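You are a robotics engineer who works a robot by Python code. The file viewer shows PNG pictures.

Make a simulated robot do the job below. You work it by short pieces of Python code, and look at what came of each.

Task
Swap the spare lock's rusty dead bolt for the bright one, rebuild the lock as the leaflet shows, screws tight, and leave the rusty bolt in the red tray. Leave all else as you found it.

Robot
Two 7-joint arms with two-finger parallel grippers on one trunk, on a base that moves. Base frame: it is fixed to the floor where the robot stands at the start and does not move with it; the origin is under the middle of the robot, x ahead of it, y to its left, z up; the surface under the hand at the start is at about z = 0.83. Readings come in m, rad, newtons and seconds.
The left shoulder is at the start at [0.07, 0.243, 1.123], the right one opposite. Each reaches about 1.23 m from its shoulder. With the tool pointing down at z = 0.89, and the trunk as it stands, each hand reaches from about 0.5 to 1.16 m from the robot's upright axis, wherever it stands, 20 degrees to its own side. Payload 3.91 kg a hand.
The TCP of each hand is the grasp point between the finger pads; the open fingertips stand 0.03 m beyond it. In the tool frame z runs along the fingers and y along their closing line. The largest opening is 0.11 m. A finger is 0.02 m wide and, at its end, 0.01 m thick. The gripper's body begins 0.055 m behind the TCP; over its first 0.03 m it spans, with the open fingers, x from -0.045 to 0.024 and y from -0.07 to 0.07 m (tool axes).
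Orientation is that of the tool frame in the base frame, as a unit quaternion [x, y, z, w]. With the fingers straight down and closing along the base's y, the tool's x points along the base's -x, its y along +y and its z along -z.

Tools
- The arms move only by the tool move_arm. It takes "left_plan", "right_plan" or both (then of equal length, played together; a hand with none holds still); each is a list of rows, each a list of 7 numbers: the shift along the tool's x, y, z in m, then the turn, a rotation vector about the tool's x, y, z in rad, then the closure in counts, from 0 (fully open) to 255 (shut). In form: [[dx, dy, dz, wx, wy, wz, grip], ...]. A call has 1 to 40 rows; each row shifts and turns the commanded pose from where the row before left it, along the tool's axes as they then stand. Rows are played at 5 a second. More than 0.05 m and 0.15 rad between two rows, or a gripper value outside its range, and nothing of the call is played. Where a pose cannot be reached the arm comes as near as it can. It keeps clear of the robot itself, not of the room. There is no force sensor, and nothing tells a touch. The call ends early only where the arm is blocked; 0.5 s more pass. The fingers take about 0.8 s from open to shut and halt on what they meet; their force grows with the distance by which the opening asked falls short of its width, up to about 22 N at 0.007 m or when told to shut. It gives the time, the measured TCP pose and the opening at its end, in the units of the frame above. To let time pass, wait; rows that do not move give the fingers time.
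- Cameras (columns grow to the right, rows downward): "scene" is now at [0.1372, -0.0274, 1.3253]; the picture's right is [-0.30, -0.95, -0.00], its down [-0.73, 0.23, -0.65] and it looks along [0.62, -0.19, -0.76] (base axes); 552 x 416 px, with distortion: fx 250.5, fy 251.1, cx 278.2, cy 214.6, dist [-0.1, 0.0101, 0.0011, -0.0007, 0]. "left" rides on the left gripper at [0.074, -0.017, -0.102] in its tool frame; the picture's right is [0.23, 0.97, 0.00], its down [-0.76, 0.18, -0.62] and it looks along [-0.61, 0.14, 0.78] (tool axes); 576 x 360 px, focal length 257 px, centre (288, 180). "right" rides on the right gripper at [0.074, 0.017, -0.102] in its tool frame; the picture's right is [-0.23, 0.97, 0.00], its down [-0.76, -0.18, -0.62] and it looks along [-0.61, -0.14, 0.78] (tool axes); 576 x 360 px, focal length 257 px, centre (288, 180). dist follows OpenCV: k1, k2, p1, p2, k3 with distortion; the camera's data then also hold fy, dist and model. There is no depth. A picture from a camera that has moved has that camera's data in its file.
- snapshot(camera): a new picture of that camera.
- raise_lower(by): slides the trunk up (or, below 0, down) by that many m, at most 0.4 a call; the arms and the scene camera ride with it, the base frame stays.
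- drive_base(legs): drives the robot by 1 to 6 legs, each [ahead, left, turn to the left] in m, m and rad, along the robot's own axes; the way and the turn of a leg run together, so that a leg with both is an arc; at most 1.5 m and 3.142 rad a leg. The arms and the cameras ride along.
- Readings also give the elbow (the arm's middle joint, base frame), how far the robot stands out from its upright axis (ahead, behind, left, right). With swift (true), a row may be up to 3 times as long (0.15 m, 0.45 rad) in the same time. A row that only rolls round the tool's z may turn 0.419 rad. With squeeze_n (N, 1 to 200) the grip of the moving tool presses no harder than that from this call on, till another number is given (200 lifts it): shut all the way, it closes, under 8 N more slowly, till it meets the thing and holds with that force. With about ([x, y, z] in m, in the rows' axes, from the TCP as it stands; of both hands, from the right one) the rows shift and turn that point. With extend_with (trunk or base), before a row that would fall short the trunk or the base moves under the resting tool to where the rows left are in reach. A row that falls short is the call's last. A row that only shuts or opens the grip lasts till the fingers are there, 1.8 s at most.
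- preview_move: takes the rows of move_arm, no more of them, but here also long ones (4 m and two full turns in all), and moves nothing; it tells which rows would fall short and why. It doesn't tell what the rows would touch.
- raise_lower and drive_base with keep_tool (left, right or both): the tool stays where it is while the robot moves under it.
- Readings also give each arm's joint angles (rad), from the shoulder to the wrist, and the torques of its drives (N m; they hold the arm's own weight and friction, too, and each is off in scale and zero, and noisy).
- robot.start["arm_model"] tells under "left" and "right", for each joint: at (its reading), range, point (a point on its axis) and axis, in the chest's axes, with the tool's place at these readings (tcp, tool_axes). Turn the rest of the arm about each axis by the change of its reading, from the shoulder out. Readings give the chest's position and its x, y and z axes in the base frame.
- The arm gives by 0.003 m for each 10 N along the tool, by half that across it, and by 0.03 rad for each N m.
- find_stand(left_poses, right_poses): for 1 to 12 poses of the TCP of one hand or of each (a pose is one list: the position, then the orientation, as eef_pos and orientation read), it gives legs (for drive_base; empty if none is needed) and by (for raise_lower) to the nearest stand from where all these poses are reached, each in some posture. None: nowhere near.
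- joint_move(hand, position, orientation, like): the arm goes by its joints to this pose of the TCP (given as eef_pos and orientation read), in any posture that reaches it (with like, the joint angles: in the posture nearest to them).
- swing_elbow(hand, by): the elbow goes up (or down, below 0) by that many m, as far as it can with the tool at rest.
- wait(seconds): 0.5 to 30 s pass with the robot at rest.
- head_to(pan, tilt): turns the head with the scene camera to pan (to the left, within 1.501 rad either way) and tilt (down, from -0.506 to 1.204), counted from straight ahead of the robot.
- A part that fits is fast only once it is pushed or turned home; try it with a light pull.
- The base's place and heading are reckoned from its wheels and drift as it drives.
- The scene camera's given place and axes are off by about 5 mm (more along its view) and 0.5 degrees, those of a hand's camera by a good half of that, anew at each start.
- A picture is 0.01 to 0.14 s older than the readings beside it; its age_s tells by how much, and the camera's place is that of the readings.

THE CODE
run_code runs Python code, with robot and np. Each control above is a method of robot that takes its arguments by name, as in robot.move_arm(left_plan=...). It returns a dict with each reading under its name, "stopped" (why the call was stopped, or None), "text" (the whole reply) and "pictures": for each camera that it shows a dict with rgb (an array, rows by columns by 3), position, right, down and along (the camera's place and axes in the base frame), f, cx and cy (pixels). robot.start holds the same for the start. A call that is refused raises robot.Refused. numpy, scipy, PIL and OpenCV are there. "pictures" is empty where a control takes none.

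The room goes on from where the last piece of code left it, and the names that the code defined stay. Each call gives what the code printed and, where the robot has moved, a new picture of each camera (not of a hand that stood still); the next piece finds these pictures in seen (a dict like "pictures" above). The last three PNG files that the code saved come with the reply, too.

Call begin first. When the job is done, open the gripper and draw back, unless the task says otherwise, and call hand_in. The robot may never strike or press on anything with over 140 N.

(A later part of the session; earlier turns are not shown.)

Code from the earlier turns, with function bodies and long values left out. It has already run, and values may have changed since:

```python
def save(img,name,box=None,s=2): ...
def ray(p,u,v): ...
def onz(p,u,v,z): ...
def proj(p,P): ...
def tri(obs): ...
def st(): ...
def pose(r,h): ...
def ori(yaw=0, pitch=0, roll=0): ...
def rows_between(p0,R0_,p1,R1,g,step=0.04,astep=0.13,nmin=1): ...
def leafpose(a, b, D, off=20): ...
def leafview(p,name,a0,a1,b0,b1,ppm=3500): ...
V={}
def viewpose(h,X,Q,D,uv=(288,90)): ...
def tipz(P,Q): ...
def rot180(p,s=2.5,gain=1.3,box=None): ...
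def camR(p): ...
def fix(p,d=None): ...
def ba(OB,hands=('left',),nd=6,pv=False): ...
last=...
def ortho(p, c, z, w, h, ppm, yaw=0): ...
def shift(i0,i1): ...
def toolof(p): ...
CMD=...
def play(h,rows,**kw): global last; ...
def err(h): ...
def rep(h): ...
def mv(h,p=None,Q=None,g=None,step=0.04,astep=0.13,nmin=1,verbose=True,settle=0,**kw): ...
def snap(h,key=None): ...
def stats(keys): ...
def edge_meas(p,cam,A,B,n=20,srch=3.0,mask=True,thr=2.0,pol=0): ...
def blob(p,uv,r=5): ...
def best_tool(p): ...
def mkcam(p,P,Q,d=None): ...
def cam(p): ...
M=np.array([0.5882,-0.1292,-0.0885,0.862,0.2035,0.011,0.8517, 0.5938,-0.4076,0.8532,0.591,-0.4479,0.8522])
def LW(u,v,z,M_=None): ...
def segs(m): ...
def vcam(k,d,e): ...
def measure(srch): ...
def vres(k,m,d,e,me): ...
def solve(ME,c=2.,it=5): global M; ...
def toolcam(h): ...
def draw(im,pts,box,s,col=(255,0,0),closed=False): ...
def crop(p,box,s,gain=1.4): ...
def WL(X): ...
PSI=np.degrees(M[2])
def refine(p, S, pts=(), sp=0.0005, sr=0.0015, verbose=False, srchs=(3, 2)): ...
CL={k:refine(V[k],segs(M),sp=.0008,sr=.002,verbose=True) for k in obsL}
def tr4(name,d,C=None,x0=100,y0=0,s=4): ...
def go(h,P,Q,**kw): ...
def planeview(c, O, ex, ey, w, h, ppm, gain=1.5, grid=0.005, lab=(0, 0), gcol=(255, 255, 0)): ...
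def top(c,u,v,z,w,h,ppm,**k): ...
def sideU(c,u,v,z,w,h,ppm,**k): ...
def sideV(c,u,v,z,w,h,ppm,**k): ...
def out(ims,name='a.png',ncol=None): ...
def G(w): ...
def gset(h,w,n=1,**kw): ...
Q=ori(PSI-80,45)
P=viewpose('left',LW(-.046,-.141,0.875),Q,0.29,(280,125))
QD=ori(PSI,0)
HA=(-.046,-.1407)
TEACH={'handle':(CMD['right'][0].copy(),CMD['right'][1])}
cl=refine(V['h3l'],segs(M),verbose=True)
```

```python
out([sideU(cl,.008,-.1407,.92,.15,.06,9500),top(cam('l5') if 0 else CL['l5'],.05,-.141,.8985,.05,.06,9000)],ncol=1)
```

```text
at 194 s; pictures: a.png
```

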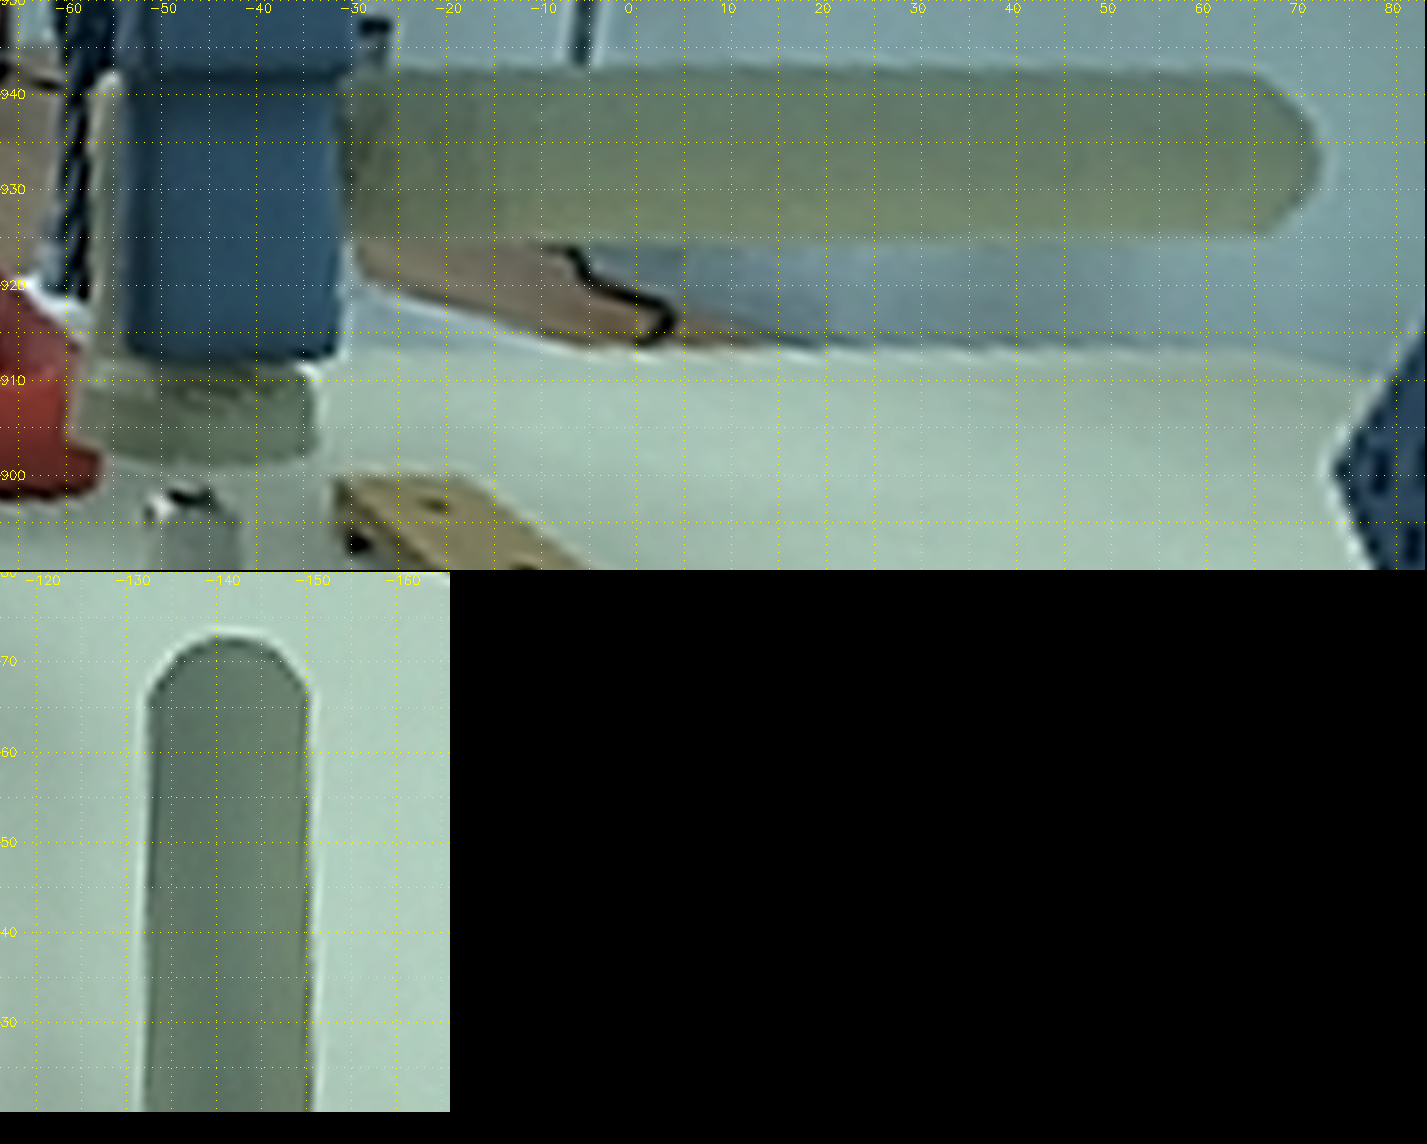

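```python
mv('right',LW(*HA,0.96),QD)
QH=ori(PSI,-12.4);HP=(0.11,-0.2)
go('right',LW(*HP,0.93),QH)
Q=ori(PSI-75,40);P=viewpose('left',LW(.14,-.2,0.855),Q,0.3,(280,115));print(WL(P),tipz(P,Q))
go('left',P,Q)
go('right',LW(*HP,0.887),QH,step=0.015,settle=1)
snap('left','h4l')
out([sideU(cam('h4l'),.16,-.2,.865,.15,.07,9500)])
```

```text
right cmd [ 0.5291 -0.2668  0.96  ] err mm [0.6 0.1 0.1] mrad [-4.  0. -2.] open 0.0207 elb [ 0.38 -0.75  1.2 ] j7 1.45 t 194.7
right cmd [ 0.679  -0.3402  0.93  ] err mm [-1.3 -2.   1. ] mrad [ 2. -4. -1.] open 0.0207 elb [ 0.39 -0.73  1.18] j7 1.02 t 196.3
[ 0.0997 -0.0584  0.9534] 0.9240341642656439
left cmd [ 0.6817 -0.1982  0.9534] err mm [ 1.2 -0.9 -0.9] mrad [-3.  2.  1.] open 0.1101 elb [0.4  0.35 1.13] j7 -0.39 t 198.4
right cmd [ 0.679  -0.3402  0.887 ] err mm [ 1.1 -2.1 -0.8] mrad [-2.  0.  1.] open 0.0207 elb [ 0.39 -0.72  1.15] j7 1.01 t 199.4
at 199 s; pictures: scene, right, left, a.png
```

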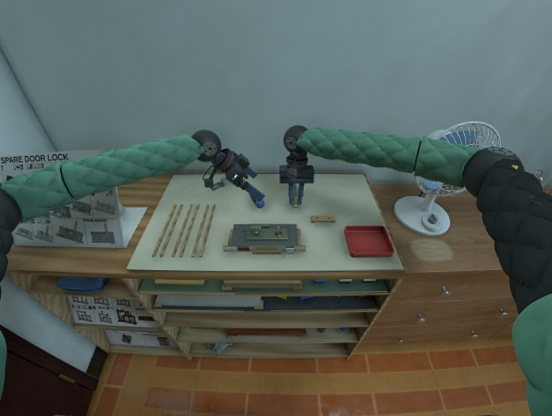

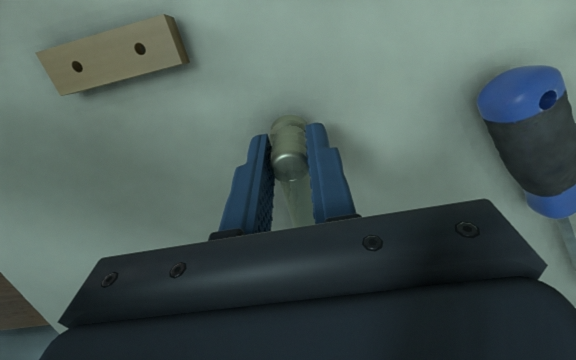

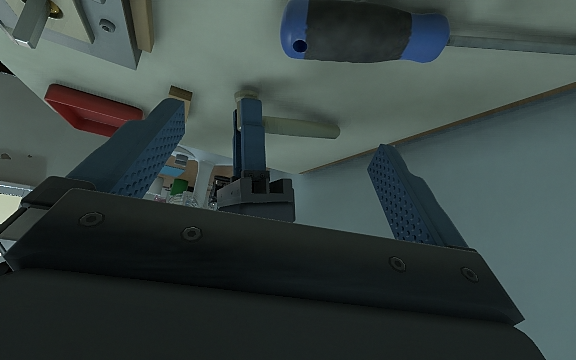

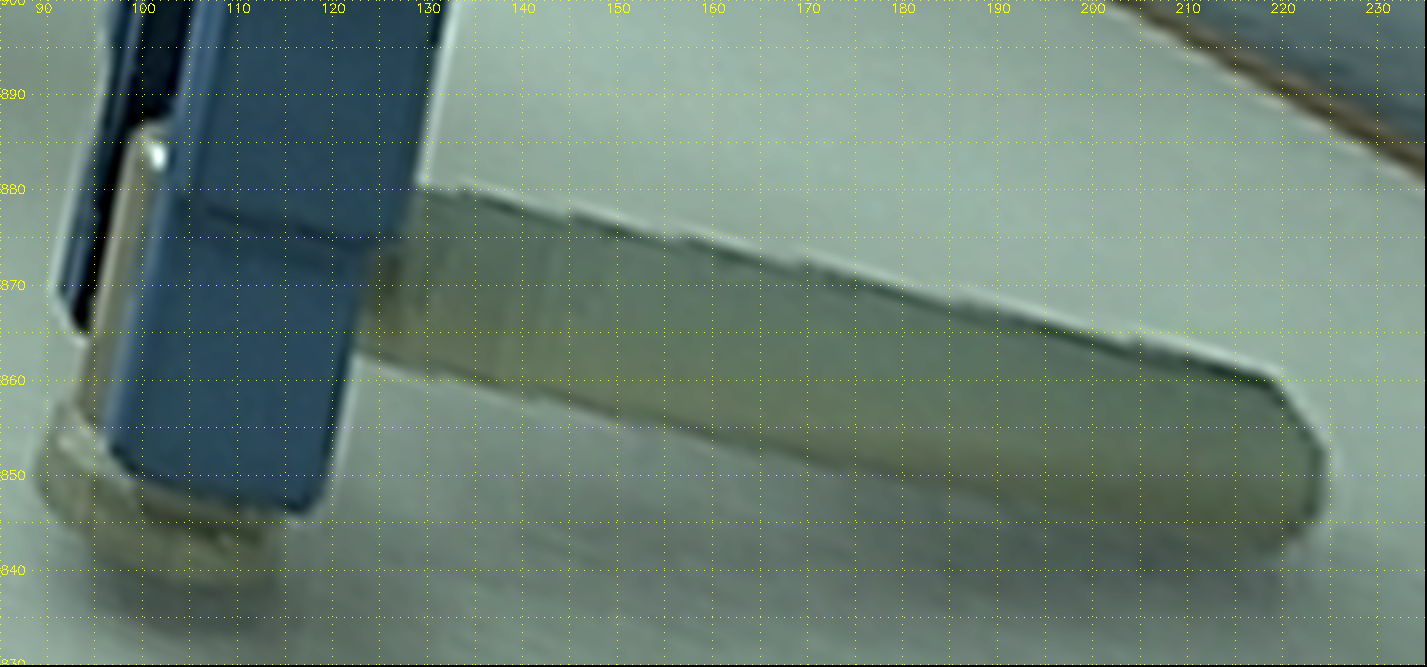

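```python
mv('right',LW(*HP,0.8825),QH,step=0.0015,settle=1)
snap('right','h5r')
gset('right',0.027,3)
snap('right','h6r')
last=robot.wait(seconds=3)
snap('right','h7r')
out([crop(V[k],(230,90,350,230),4) for k in['h5r','h6r','h7r']])
```

```text
right cmd [ 0.679  -0.3402  0.8825] err mm [ 1.1 -0.2  0.1] mrad [-0. -6.  1.] open 0.0207 elb [ 0.38 -0.72  1.16] j7 1.01 t 200.3
right opening 0.0267 None
at 205 s; pictures: scene, right, a.png
```

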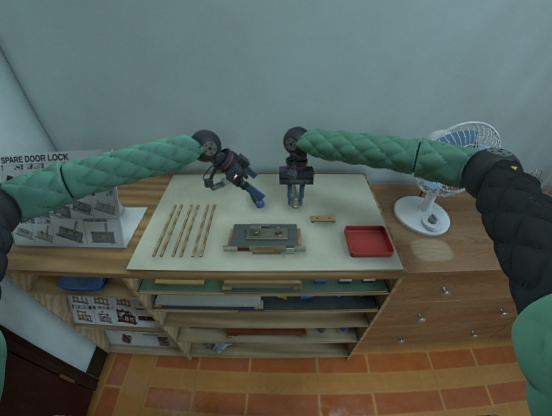

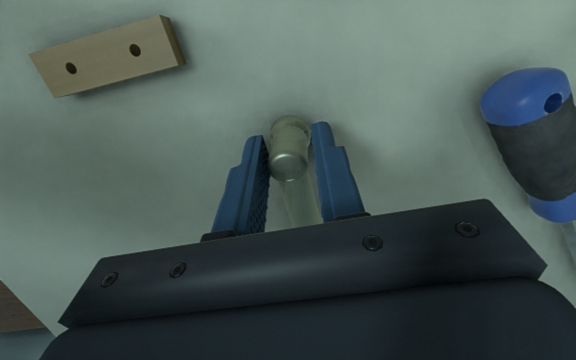

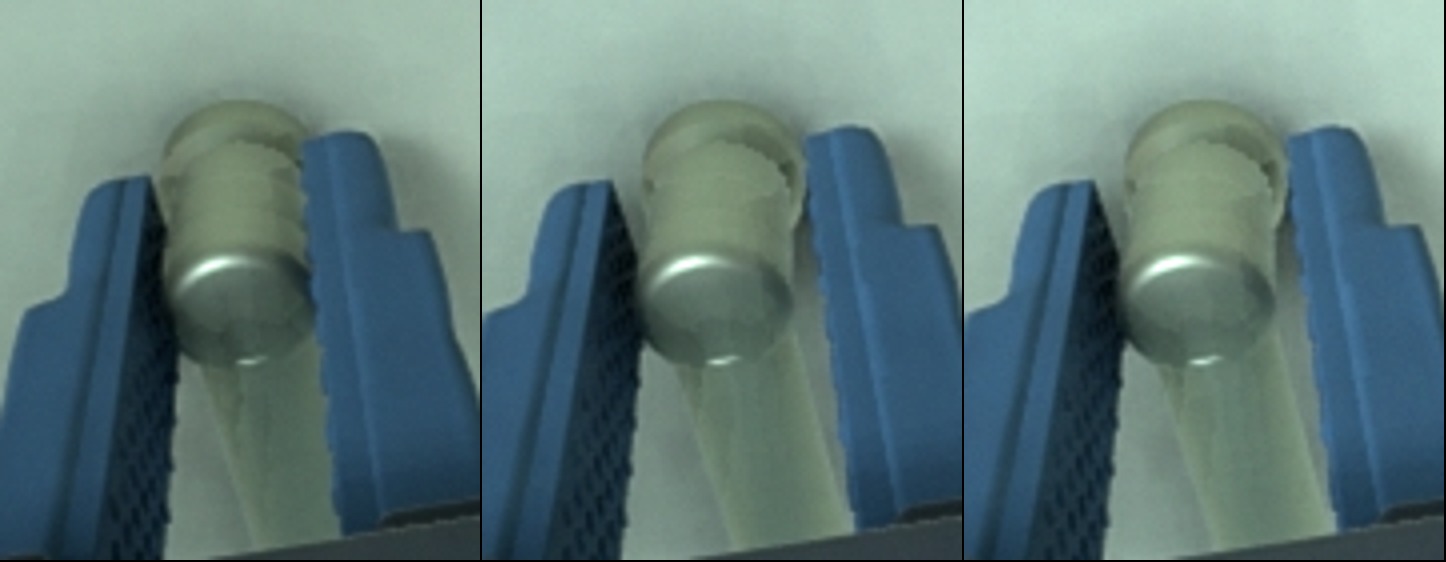

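```python
gset('right',0.034,3)
last=robot.wait(seconds=2)
snap('right','h8r')
out([crop(V[k],(230,90,350,230),4) for k in['h5r','h7r','h8r']])
```

```text
right opening 0.0338 None
at 208 s; pictures: scene, right, a.png
```

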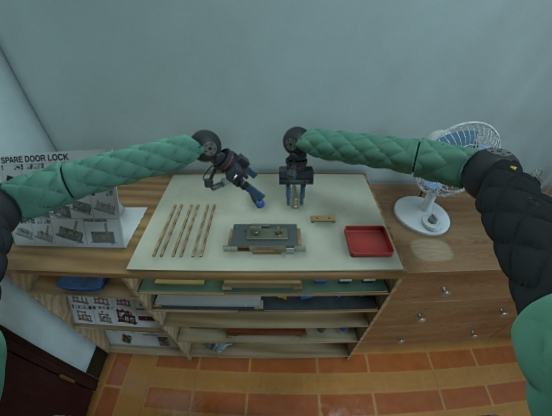

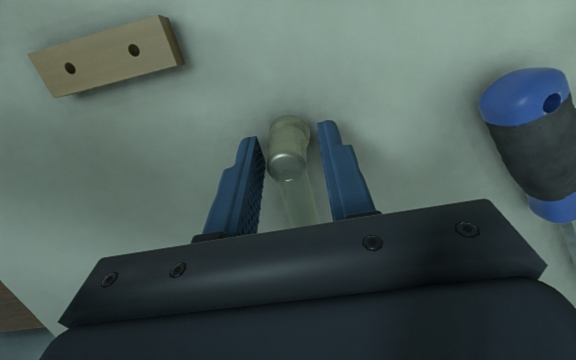

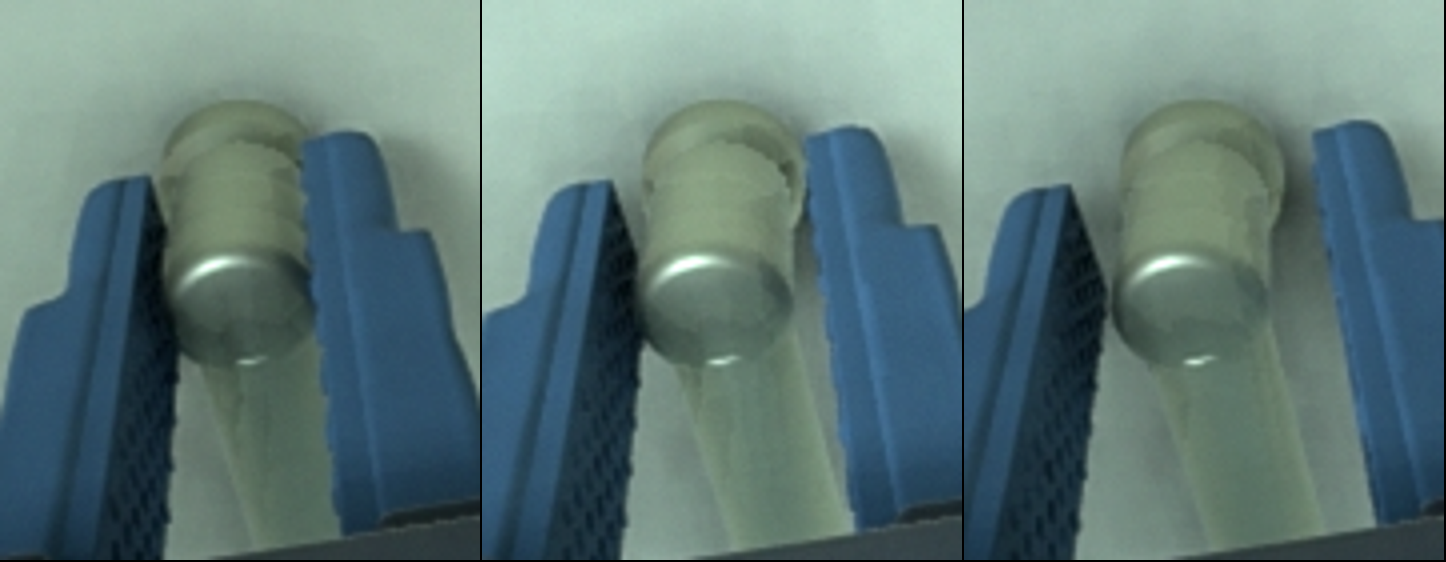

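```python
last=robot.wait(seconds=5);snap('right','h9r')
last=robot.wait(seconds=10);snap('right','h10r')
out([crop(V[k],(230,90,350,230),4) for k in['h8r','h9r','h10r']])
```

```text
at 223 s; pictures: scene, a.png
```

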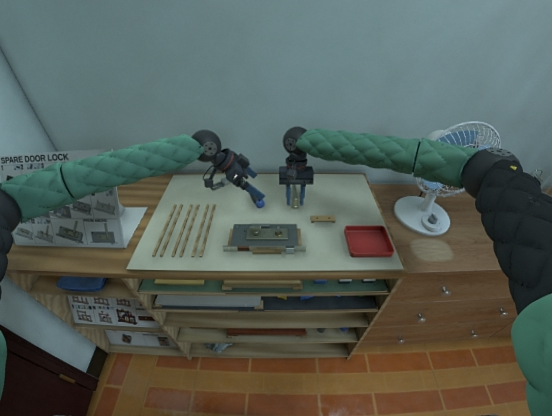

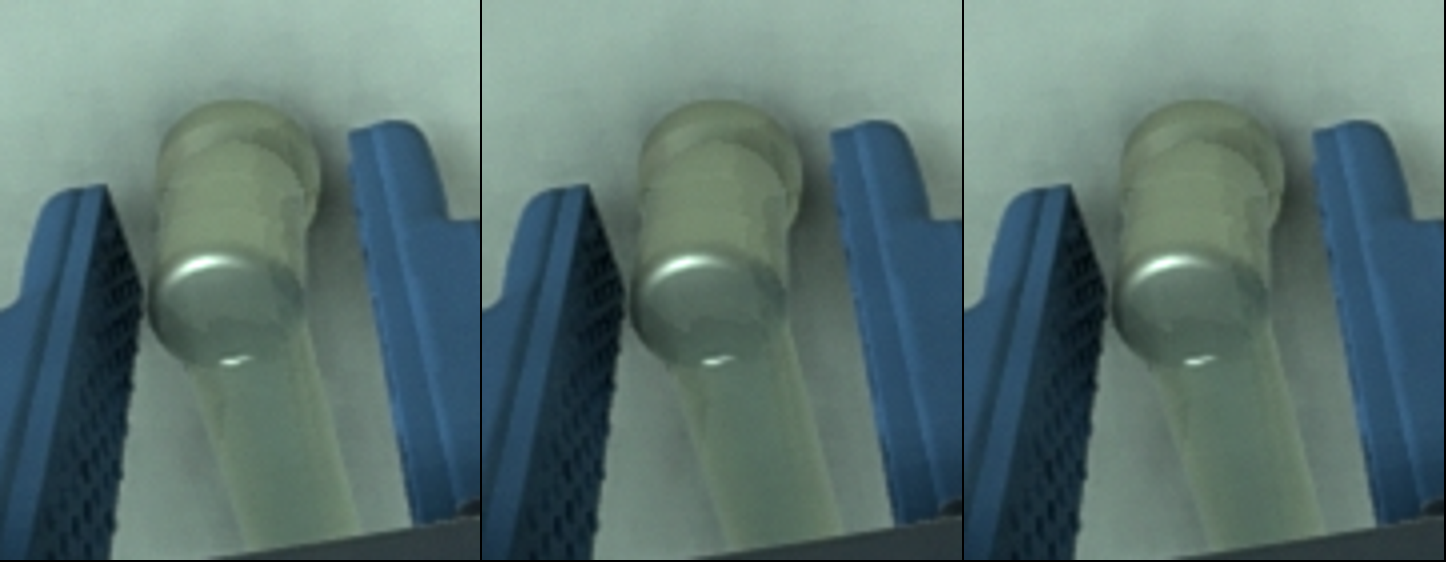

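```python
TEACH['handle_park']=(CMD['right'][0].copy(),CMD['right'][1])
gset('right',0.045,1)
mv('right',CMD['right'][0]+QH.apply([0,0,-0.08]),QH,step=0.02)
Q=ori(PSI+65,45);P=viewpose('right',LW(-.046,-.073,0.875),Q,0.30,(296,125));print(WL(P),tipz(P,Q))
go('right',P+[0,0,0.04],Q,g=0);go('right',P,Q)
QK=ori(PSI-90,0);KA=(-.046,-.0727)
go('left',LW(*KA,0.98),QK,g=G(0.03))
go('left',LW(*KA,0.912),QK,step=0.015,settle=2)
snap('left','k0l');snap('right','k0r')
cr=refine(V['k0r'],segs(M),verbose=True)
out([crop(V['k0l'],(190,60,370,210),4),sideU(cr,-.046,-.073,.885,.08,.07,9000)])
```

```text
right opening 0.0445 None
right cmd [ 0.6961 -0.3417  0.9606] err mm [-0.7  0.9  0.5] mrad [-2. -2.  1.] open 0.0445 elb [ 0.39 -0.72  1.19] j7 1.00 t 224.4
[-0.1171 -0.2145  0.95  ] 0.9217114187727447
right cmd [ 0.4515 -0.3338  0.99  ] err mm [ 1.  -0.7  1. ] mrad [-4.  6. -3.] open 0.1098 elb [ 0.19 -0.92  1.15] j7 0.33 t 228.0
right cmd [ 0.4515 -0.3338  0.95  ] err mm [1.  0.8 0.4] mrad [1. 6. 4.] open 0.1098 elb [ 0.19 -0.91  1.13] j7 0.33 t 228.7
left cmd [ 0.5353 -0.1991  0.98  ] err mm [-1.1 -1.2 -0.4] mrad [-1.  1. -3.] open 0.0299 elb [0.44 0.29 1.23] j7 -0.19 t 231.0
left cmd [ 0.5353 -0.1991  0.912 ] err mm [-0.4 -0.6  1.1] mrad [-1.  1. -3.] open 0.0299 elb [0.44 0.29 1.2 ] j7 -0.19 t 232.5
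refine [-0.1  1.7  0.5 -1.1  0.   0.9] n 47 med 0.39
at 233 s; pictures: scene, right, left, a.png
```

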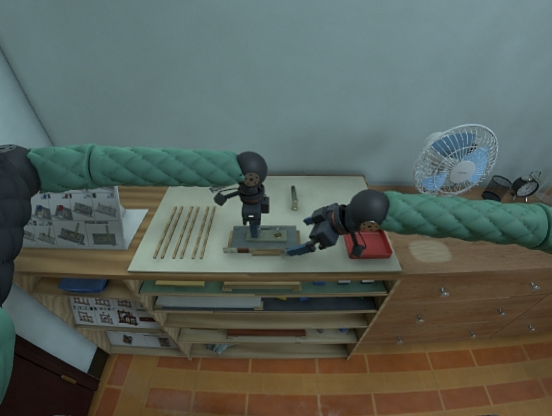

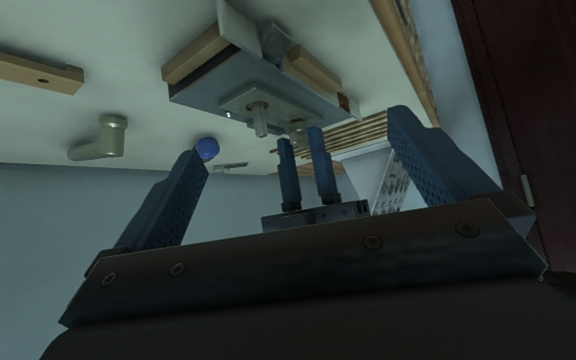

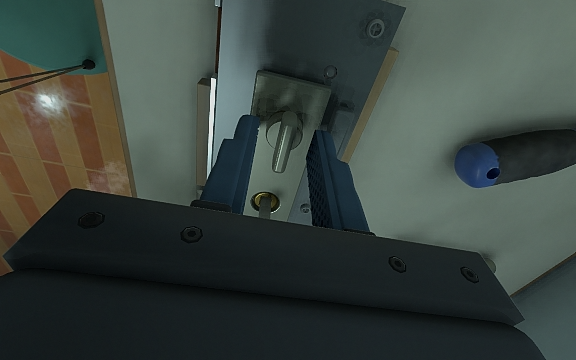

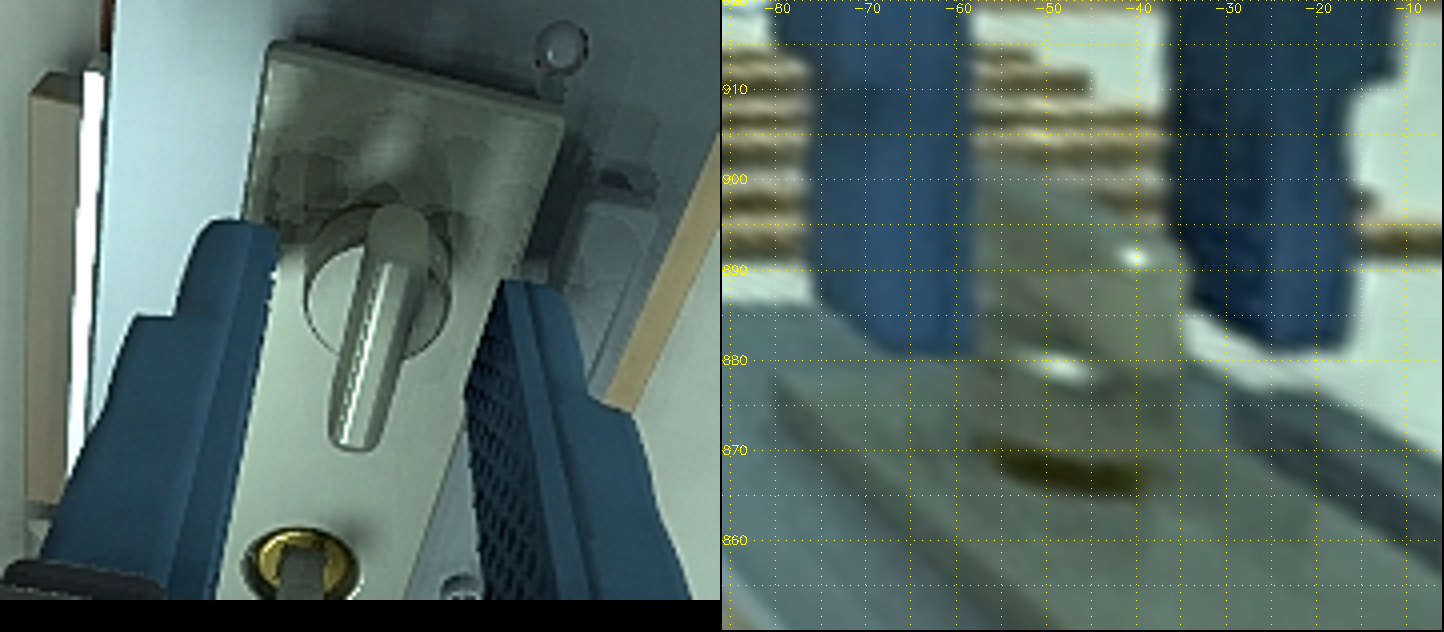

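```python
gset('left',None,2);TEACH['knob']=(CMD['left'][0].copy(),CMD['left'][1])
snap('left','k1l')
mv('left',LW(*KA,0.918),QK,step=0.002,settle=1);snap('left','k2l');snap('right','k2r')
mv('left',LW(*KA,0.928),QK,step=0.002,settle=1);snap('left','k3l');snap('right','k3r')
out([crop(V['k1l'],(230,70,340,180),4),crop(V['k2l'],(230,70,340,180),4),crop(V['k3l'],(230,70,340,180),4)]+[sideU(refine(V[k],segs(M)),-.046,-.073,.885,.05,.06,8800) for k in['k0r','k2r','k3r']],ncol=3)
```

```text
left opening 0.007 None
left cmd [ 0.5353 -0.1991  0.918 ] err mm [ 0.1 -2.5  0.8] mrad [-1.  1. -3.] open 0.0070 elb [0.44 0.29 1.2 ] j7 -0.19 t 234.6
left cmd [ 0.5353 -0.1991  0.928 ] err mm [-0.5 -0.5  0.4] mrad [-1.  1. -3.] open 0.0070 elb [0.44 0.29 1.2 ] j7 -0.19 t 236.0
at 236 s; pictures: scene, left, a.png
```

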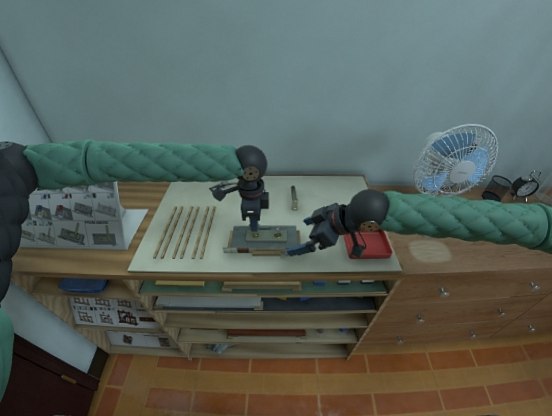

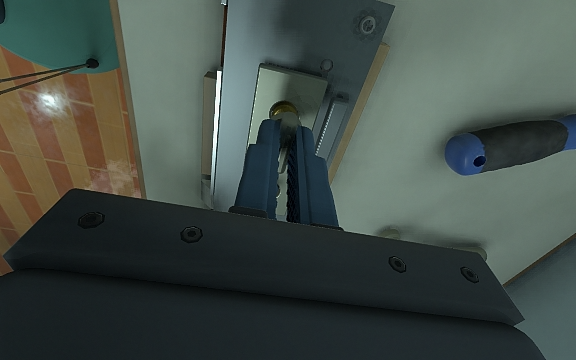

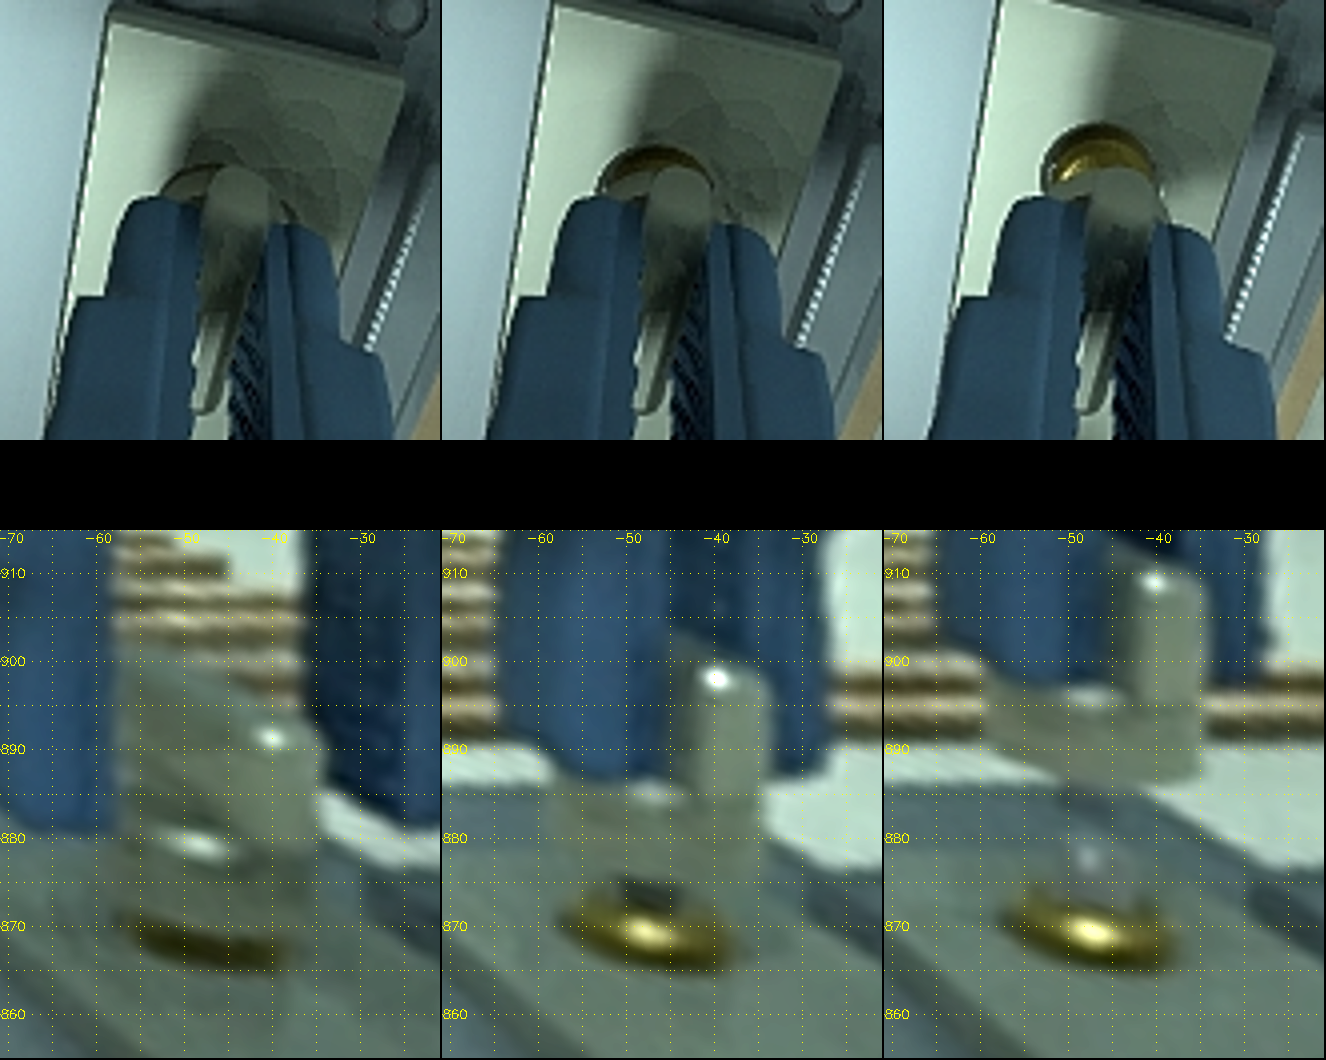

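```python
KP=(0.155,0.13)
mv('left',LW(*KA,0.96),QK)
go('left',LW(*KP,0.95),QK)
go('left',LW(*KP,0.885),QK,step=0.02)
go('left',LW(*KP,0.8782),QK,step=0.002,settle=1);snap('left','k4l')
gset('left',0.02,2);snap('left','k5l');TEACH['knob_park']=(CMD['left'][0].copy(),CMD['left'][1])
gset('left',0.035,1);snap('left','k6l')
mv('left',LW(*KP,0.95),QK,step=0.02)
out([crop(V[k],(230,70,340,180),4) for k in['k4l','k5l','k6l']]+[crop(V['k0l'],(230,70,340,180),4)],ncol=2)
```

```text
left cmd [ 0.5353 -0.1991  0.96  ] err mm [-1.3  0.5  0.1] mrad [-1.  1. -3.] open 0.0070 elb [0.44 0.29 1.22] j7 -0.19 t 237.2
left cmd [ 0.754  -0.0157  0.95  ] err mm [-0.2 -0.2  1.8] mrad [-1.  1. -3.] open 0.0070 elb [0.41 0.35 1.21] j7 -0.77 t 240.0
left cmd [ 0.754  -0.0157  0.885 ] err mm [-0.1 -2.3  0.5] mrad [-1.  1. -3.] open 0.0070 elb [0.41 0.34 1.18] j7 -0.77 t 241.2
left cmd [ 0.754  -0.0157  0.8782] err mm [-0.4 -2.3  0.8] mrad [-1.  1. -3.] open 0.0070 elb [0.41 0.34 1.18] j7 -0.77 t 242.5
left opening 0.0199 None
left opening 0.0349 None
left cmd [ 0.754  -0.0157  0.95  ] err mm [-0.6 -1.   1.3] mrad [-3.  0. -3.] open 0.0349 elb [0.4  0.35 1.21] j7 -0.77 t 245.1
at 245 s; pictures: scene, left, a.png
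```

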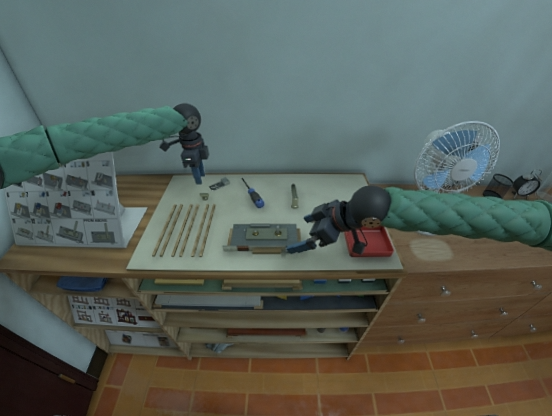

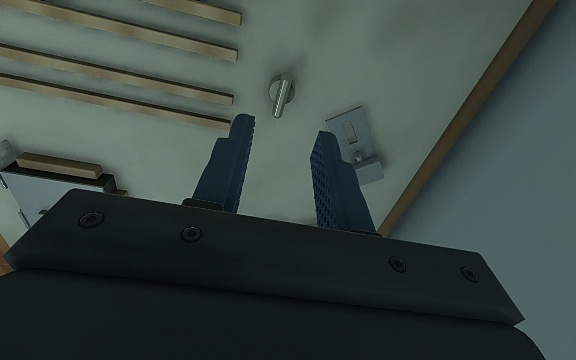

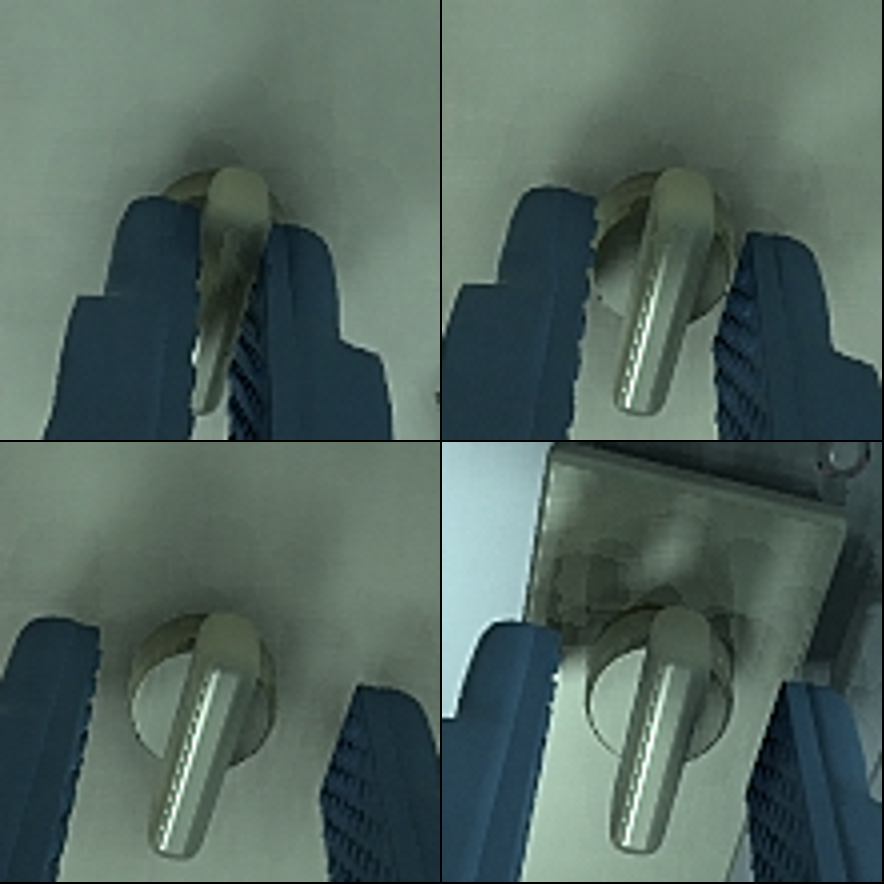

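```python
gset('left',0.11,1)
Q=ori(PSI+65,45);go('right',viewpose('right',LW(-.046,-.14,0.875),Q,0.33,(296,125)),Q)
Q=ori(PSI-100,-20);P=viewpose('left',LW(-.04,-.11,0.865),Q,0.2,(285,100));print(WL(P),tipz(P,Q))
go('left',P+[0,0,.04],Q);go('left',P,Q,settle=1);snap('left','p0')
Q=ori(PSI-13,-20);P=viewpose('left',LW(-.04,-.10,0.865),Q,0.2,(285,90));print(WL(P),tipz(P,Q))
go('left',P,Q,settle=1);snap('left','p1')
C={k:refine(V[k],segs(M),verbose=True) for k in['p0','p1']}
out([top(C[k],-.04,-.1,.867,.16,.08,9000) for k in C],'a.png',1)
```

```text
left opening 0.1094 None
right cmd [ 0.4293 -0.4239  0.9596] err mm [-1.3 -0.9 -0.3] mrad [0. 5. 0.] open 0.1098 elb [ 0.09 -0.96  1.16] j7 0.08 t 247.3
[-0.0426 -0.1403  0.9426] 0.9109495404007066
left cmd [ 0.5325 -0.2667  0.9826] err mm [-1.7 -0.9  2. ] mrad [-0.  3. -1.] open 0.1094 elb [0.49 0.17 1.26] j7 -0.22 t 249.7
left cmd [ 0.5325 -0.2667  0.9426] err mm [-1.4 -0.2  0.8] mrad [-0.  3. -1.] open 0.1094 elb [0.49 0.16 1.23] j7 -0.22 t 251.4
[-0.0029 -0.1043  0.9427] 0.9110416366983927
left cmd [ 0.5754 -0.2345  0.9427] err mm [-1.  -0.8  1.4] mrad [ 4.  1. -4.] open 0.1094 elb [0.47 0.22 1.19] j7 1.00 t 254.2
refine [-0.3 -0.5  0.2 -0.4  0.1 -0.7] n 35 med 0.18
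refine [ 0.3 -0.   0.4  0.1 -0.1 -0.7] n 54 med 0.2
at 254 s; pictures: scene, right, left, a.png
```

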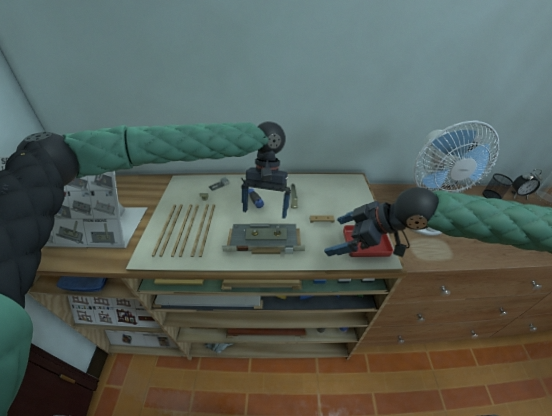

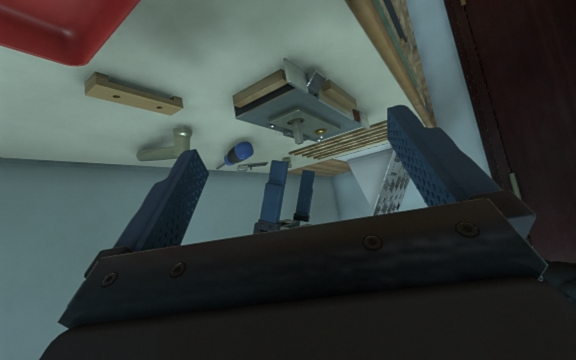

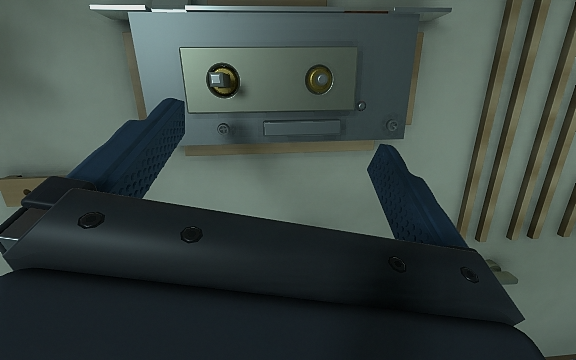

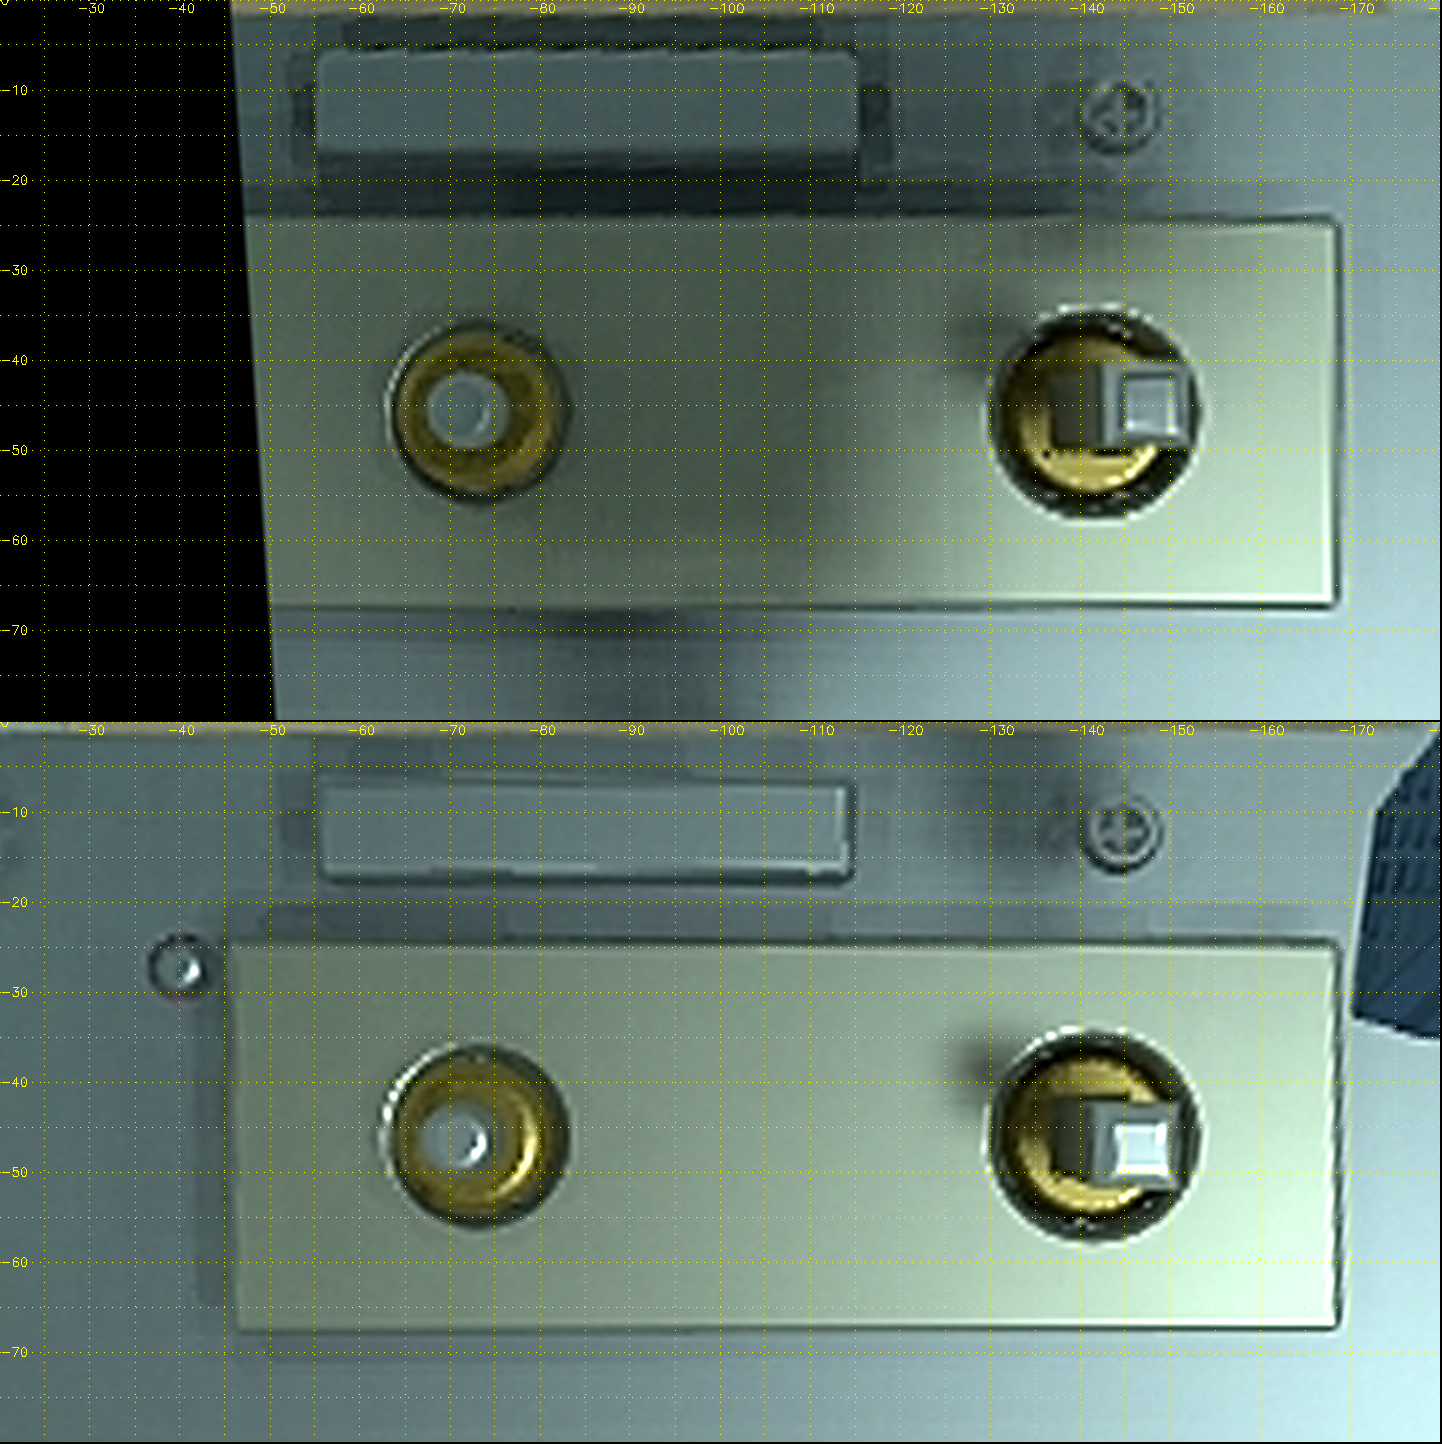

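```python
PA=(-.046,-.1275)
go('left',LW(*PA,0.96),QK,g=G(0.054))
go('left',LW(*PA,0.905),QK,step=0.015,settle=2)
p=snap('left','p2')
c=refine(p,segs(M),verbose=True);print(WL(c['tool'][0])*1000)
def fingers(c,P,Q,w,zt=0.0295):
    return [np.array([P+Q.apply([x,s*(w/2+t),zt]) for x,t in[(.01,0),(-.01,0),(-.01,.01),(.01,.01)]]) for s in(-1,1)]
Q=ori(PSI+80,45);P=viewpose('right',LW(-.04,-.1275,0.868),Q,0.26,(296,115));print(WL(P),tipz(P,Q))
go('right',P,Q,settle=1);snap('right','p2r');cr=refine(V['p2r'],segs(M),verbose=True)
out([crop(p,(190,60,380,210),4),sideU(cr,-.046,-.1275,.875,.09,.06,9000)])
```

```text
left cmd [ 0.5303 -0.2537  0.96  ] err mm [-1.5 -0.7 -0.3] mrad [ 4.  1. -3.] open 0.0535 elb [0.46 0.25 1.2 ] j7 -0.13 t 256.9
left cmd [ 0.5303 -0.2537  0.905 ] err mm [-0.7 -0.3  0.1] mrad [ 6.  3. -0.] open 0.0535 elb [0.46 0.24 1.17] j7 -0.14 t 258.1
refine [ 0.2  0.5 -0.4  0.5 -0.3  0. ] n 33 med 0.19
[ -45.9896 -126.9201  904.6218]
[-0.0603 -0.2432  0.939 ] 0.9107394506518374
right cmd [ 0.5055 -0.3676  0.939 ] err mm [-0.6  0.6  1. ] mrad [2. 2. 2.] open 0.1098 elb [ 0.19 -0.91  1.14] j7 -0.36 t 259.5
refine [-0.   0.3  0.3  0.1 -0.1 -0. ] n 30 med 0.32
at 260 s; pictures: scene, right, left, a.png
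```

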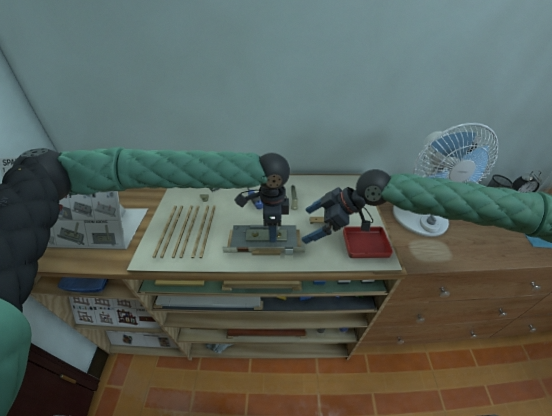

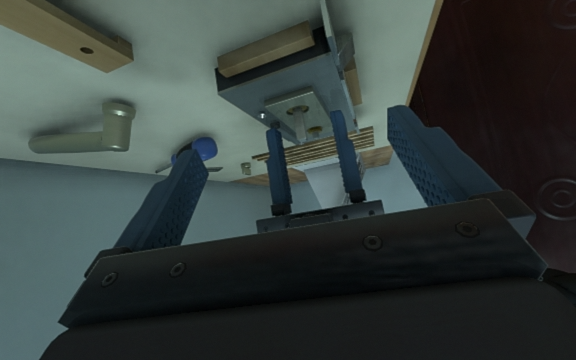

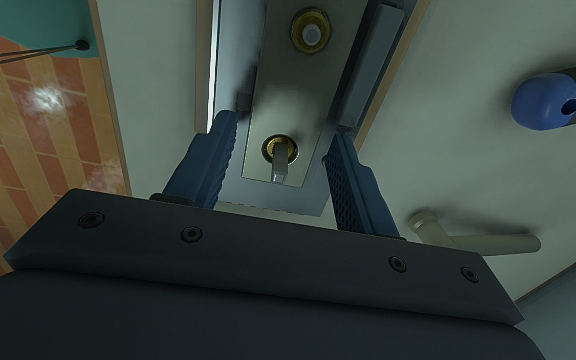

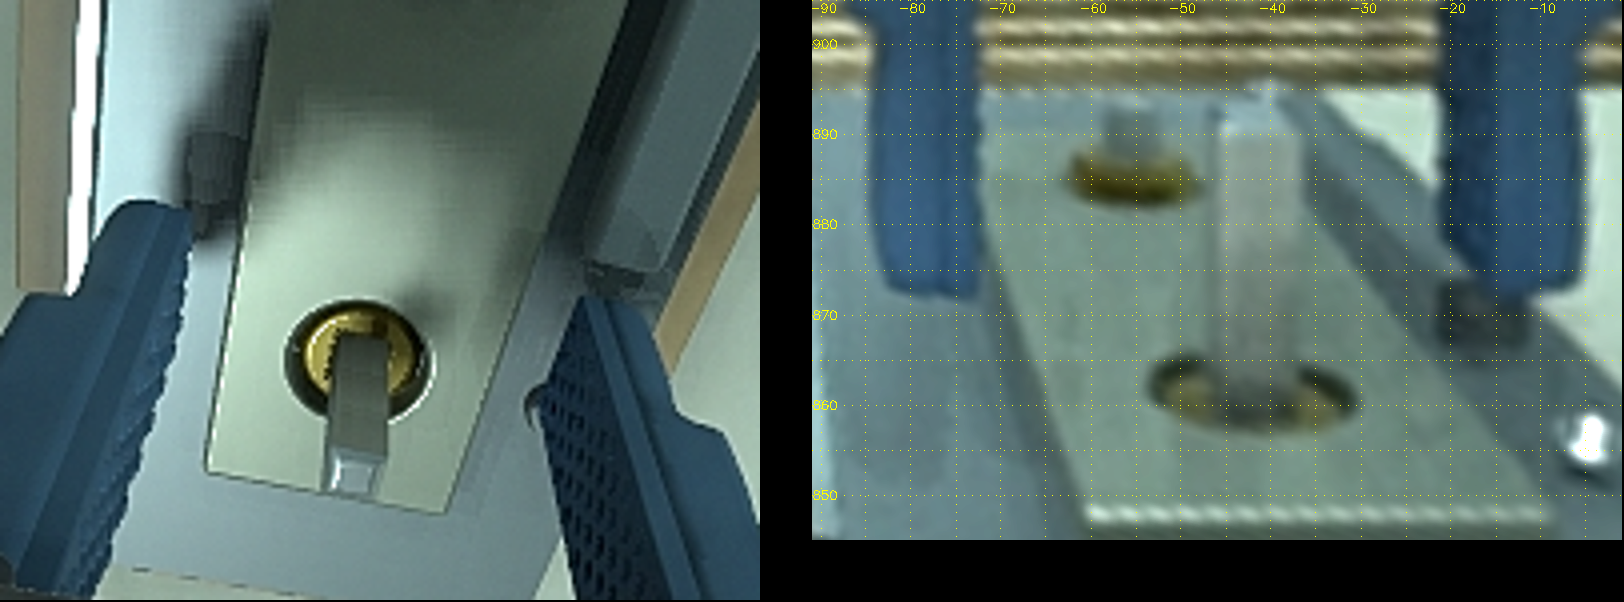

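```python
mv('left',LW(PA[0],PA[1]-.0003,0.8912),QK,step=0.004,settle=2)
snap('left','p3');snap('right','p3r')
c=refine(V['p3'],segs(M),verbose=True);print(WL(c['tool'][0])*1000)
gset('left',None,2);TEACH['plate']=(CMD['left'][0].copy(),CMD['left'][1])
snap('left','p4')
c=refine(V['p4'],segs(M),verbose=True);print(WL(c['tool'][0])*1000)
mv('left',CMD['left'][0]+[0,0,.008],QK,step=0.002,settle=1)
snap('left','p5');snap('right','p5r')
out([crop(V['p4'],(210,0,370,210),3),crop(V['p5'],(210,0,370,210),3),crop(V['p5r'],(250,80,360,150),5)])
```

```text
left cmd [ 0.5303 -0.254   0.8912] err mm [-0.3 -0.2  1. ] mrad [ 4.  1. -0.] open 0.0535 elb [0.46 0.24 1.16] j7 -0.13 t 260.8
refine [-0.5 -1.3  1.2 -1.3  0.1 -0.2] n 34 med 0.15
[ -46.3721 -129.0002  892.7229]
left opening 0.0439 None
refine [-0.8 -1.2  1.  -1.3  0.3  0.1] n 36 med 0.18
[ -46.604  -129.2662  892.39  ]
left cmd [ 0.5303 -0.254   0.8992] err mm [-0.3 -0.8  0.1] mrad [ 3.  3. -0.] open 0.0439 elb [0.46 0.24 1.17] j7 -0.14 t 263.1
at 263 s; pictures: scene, left, a.png
```

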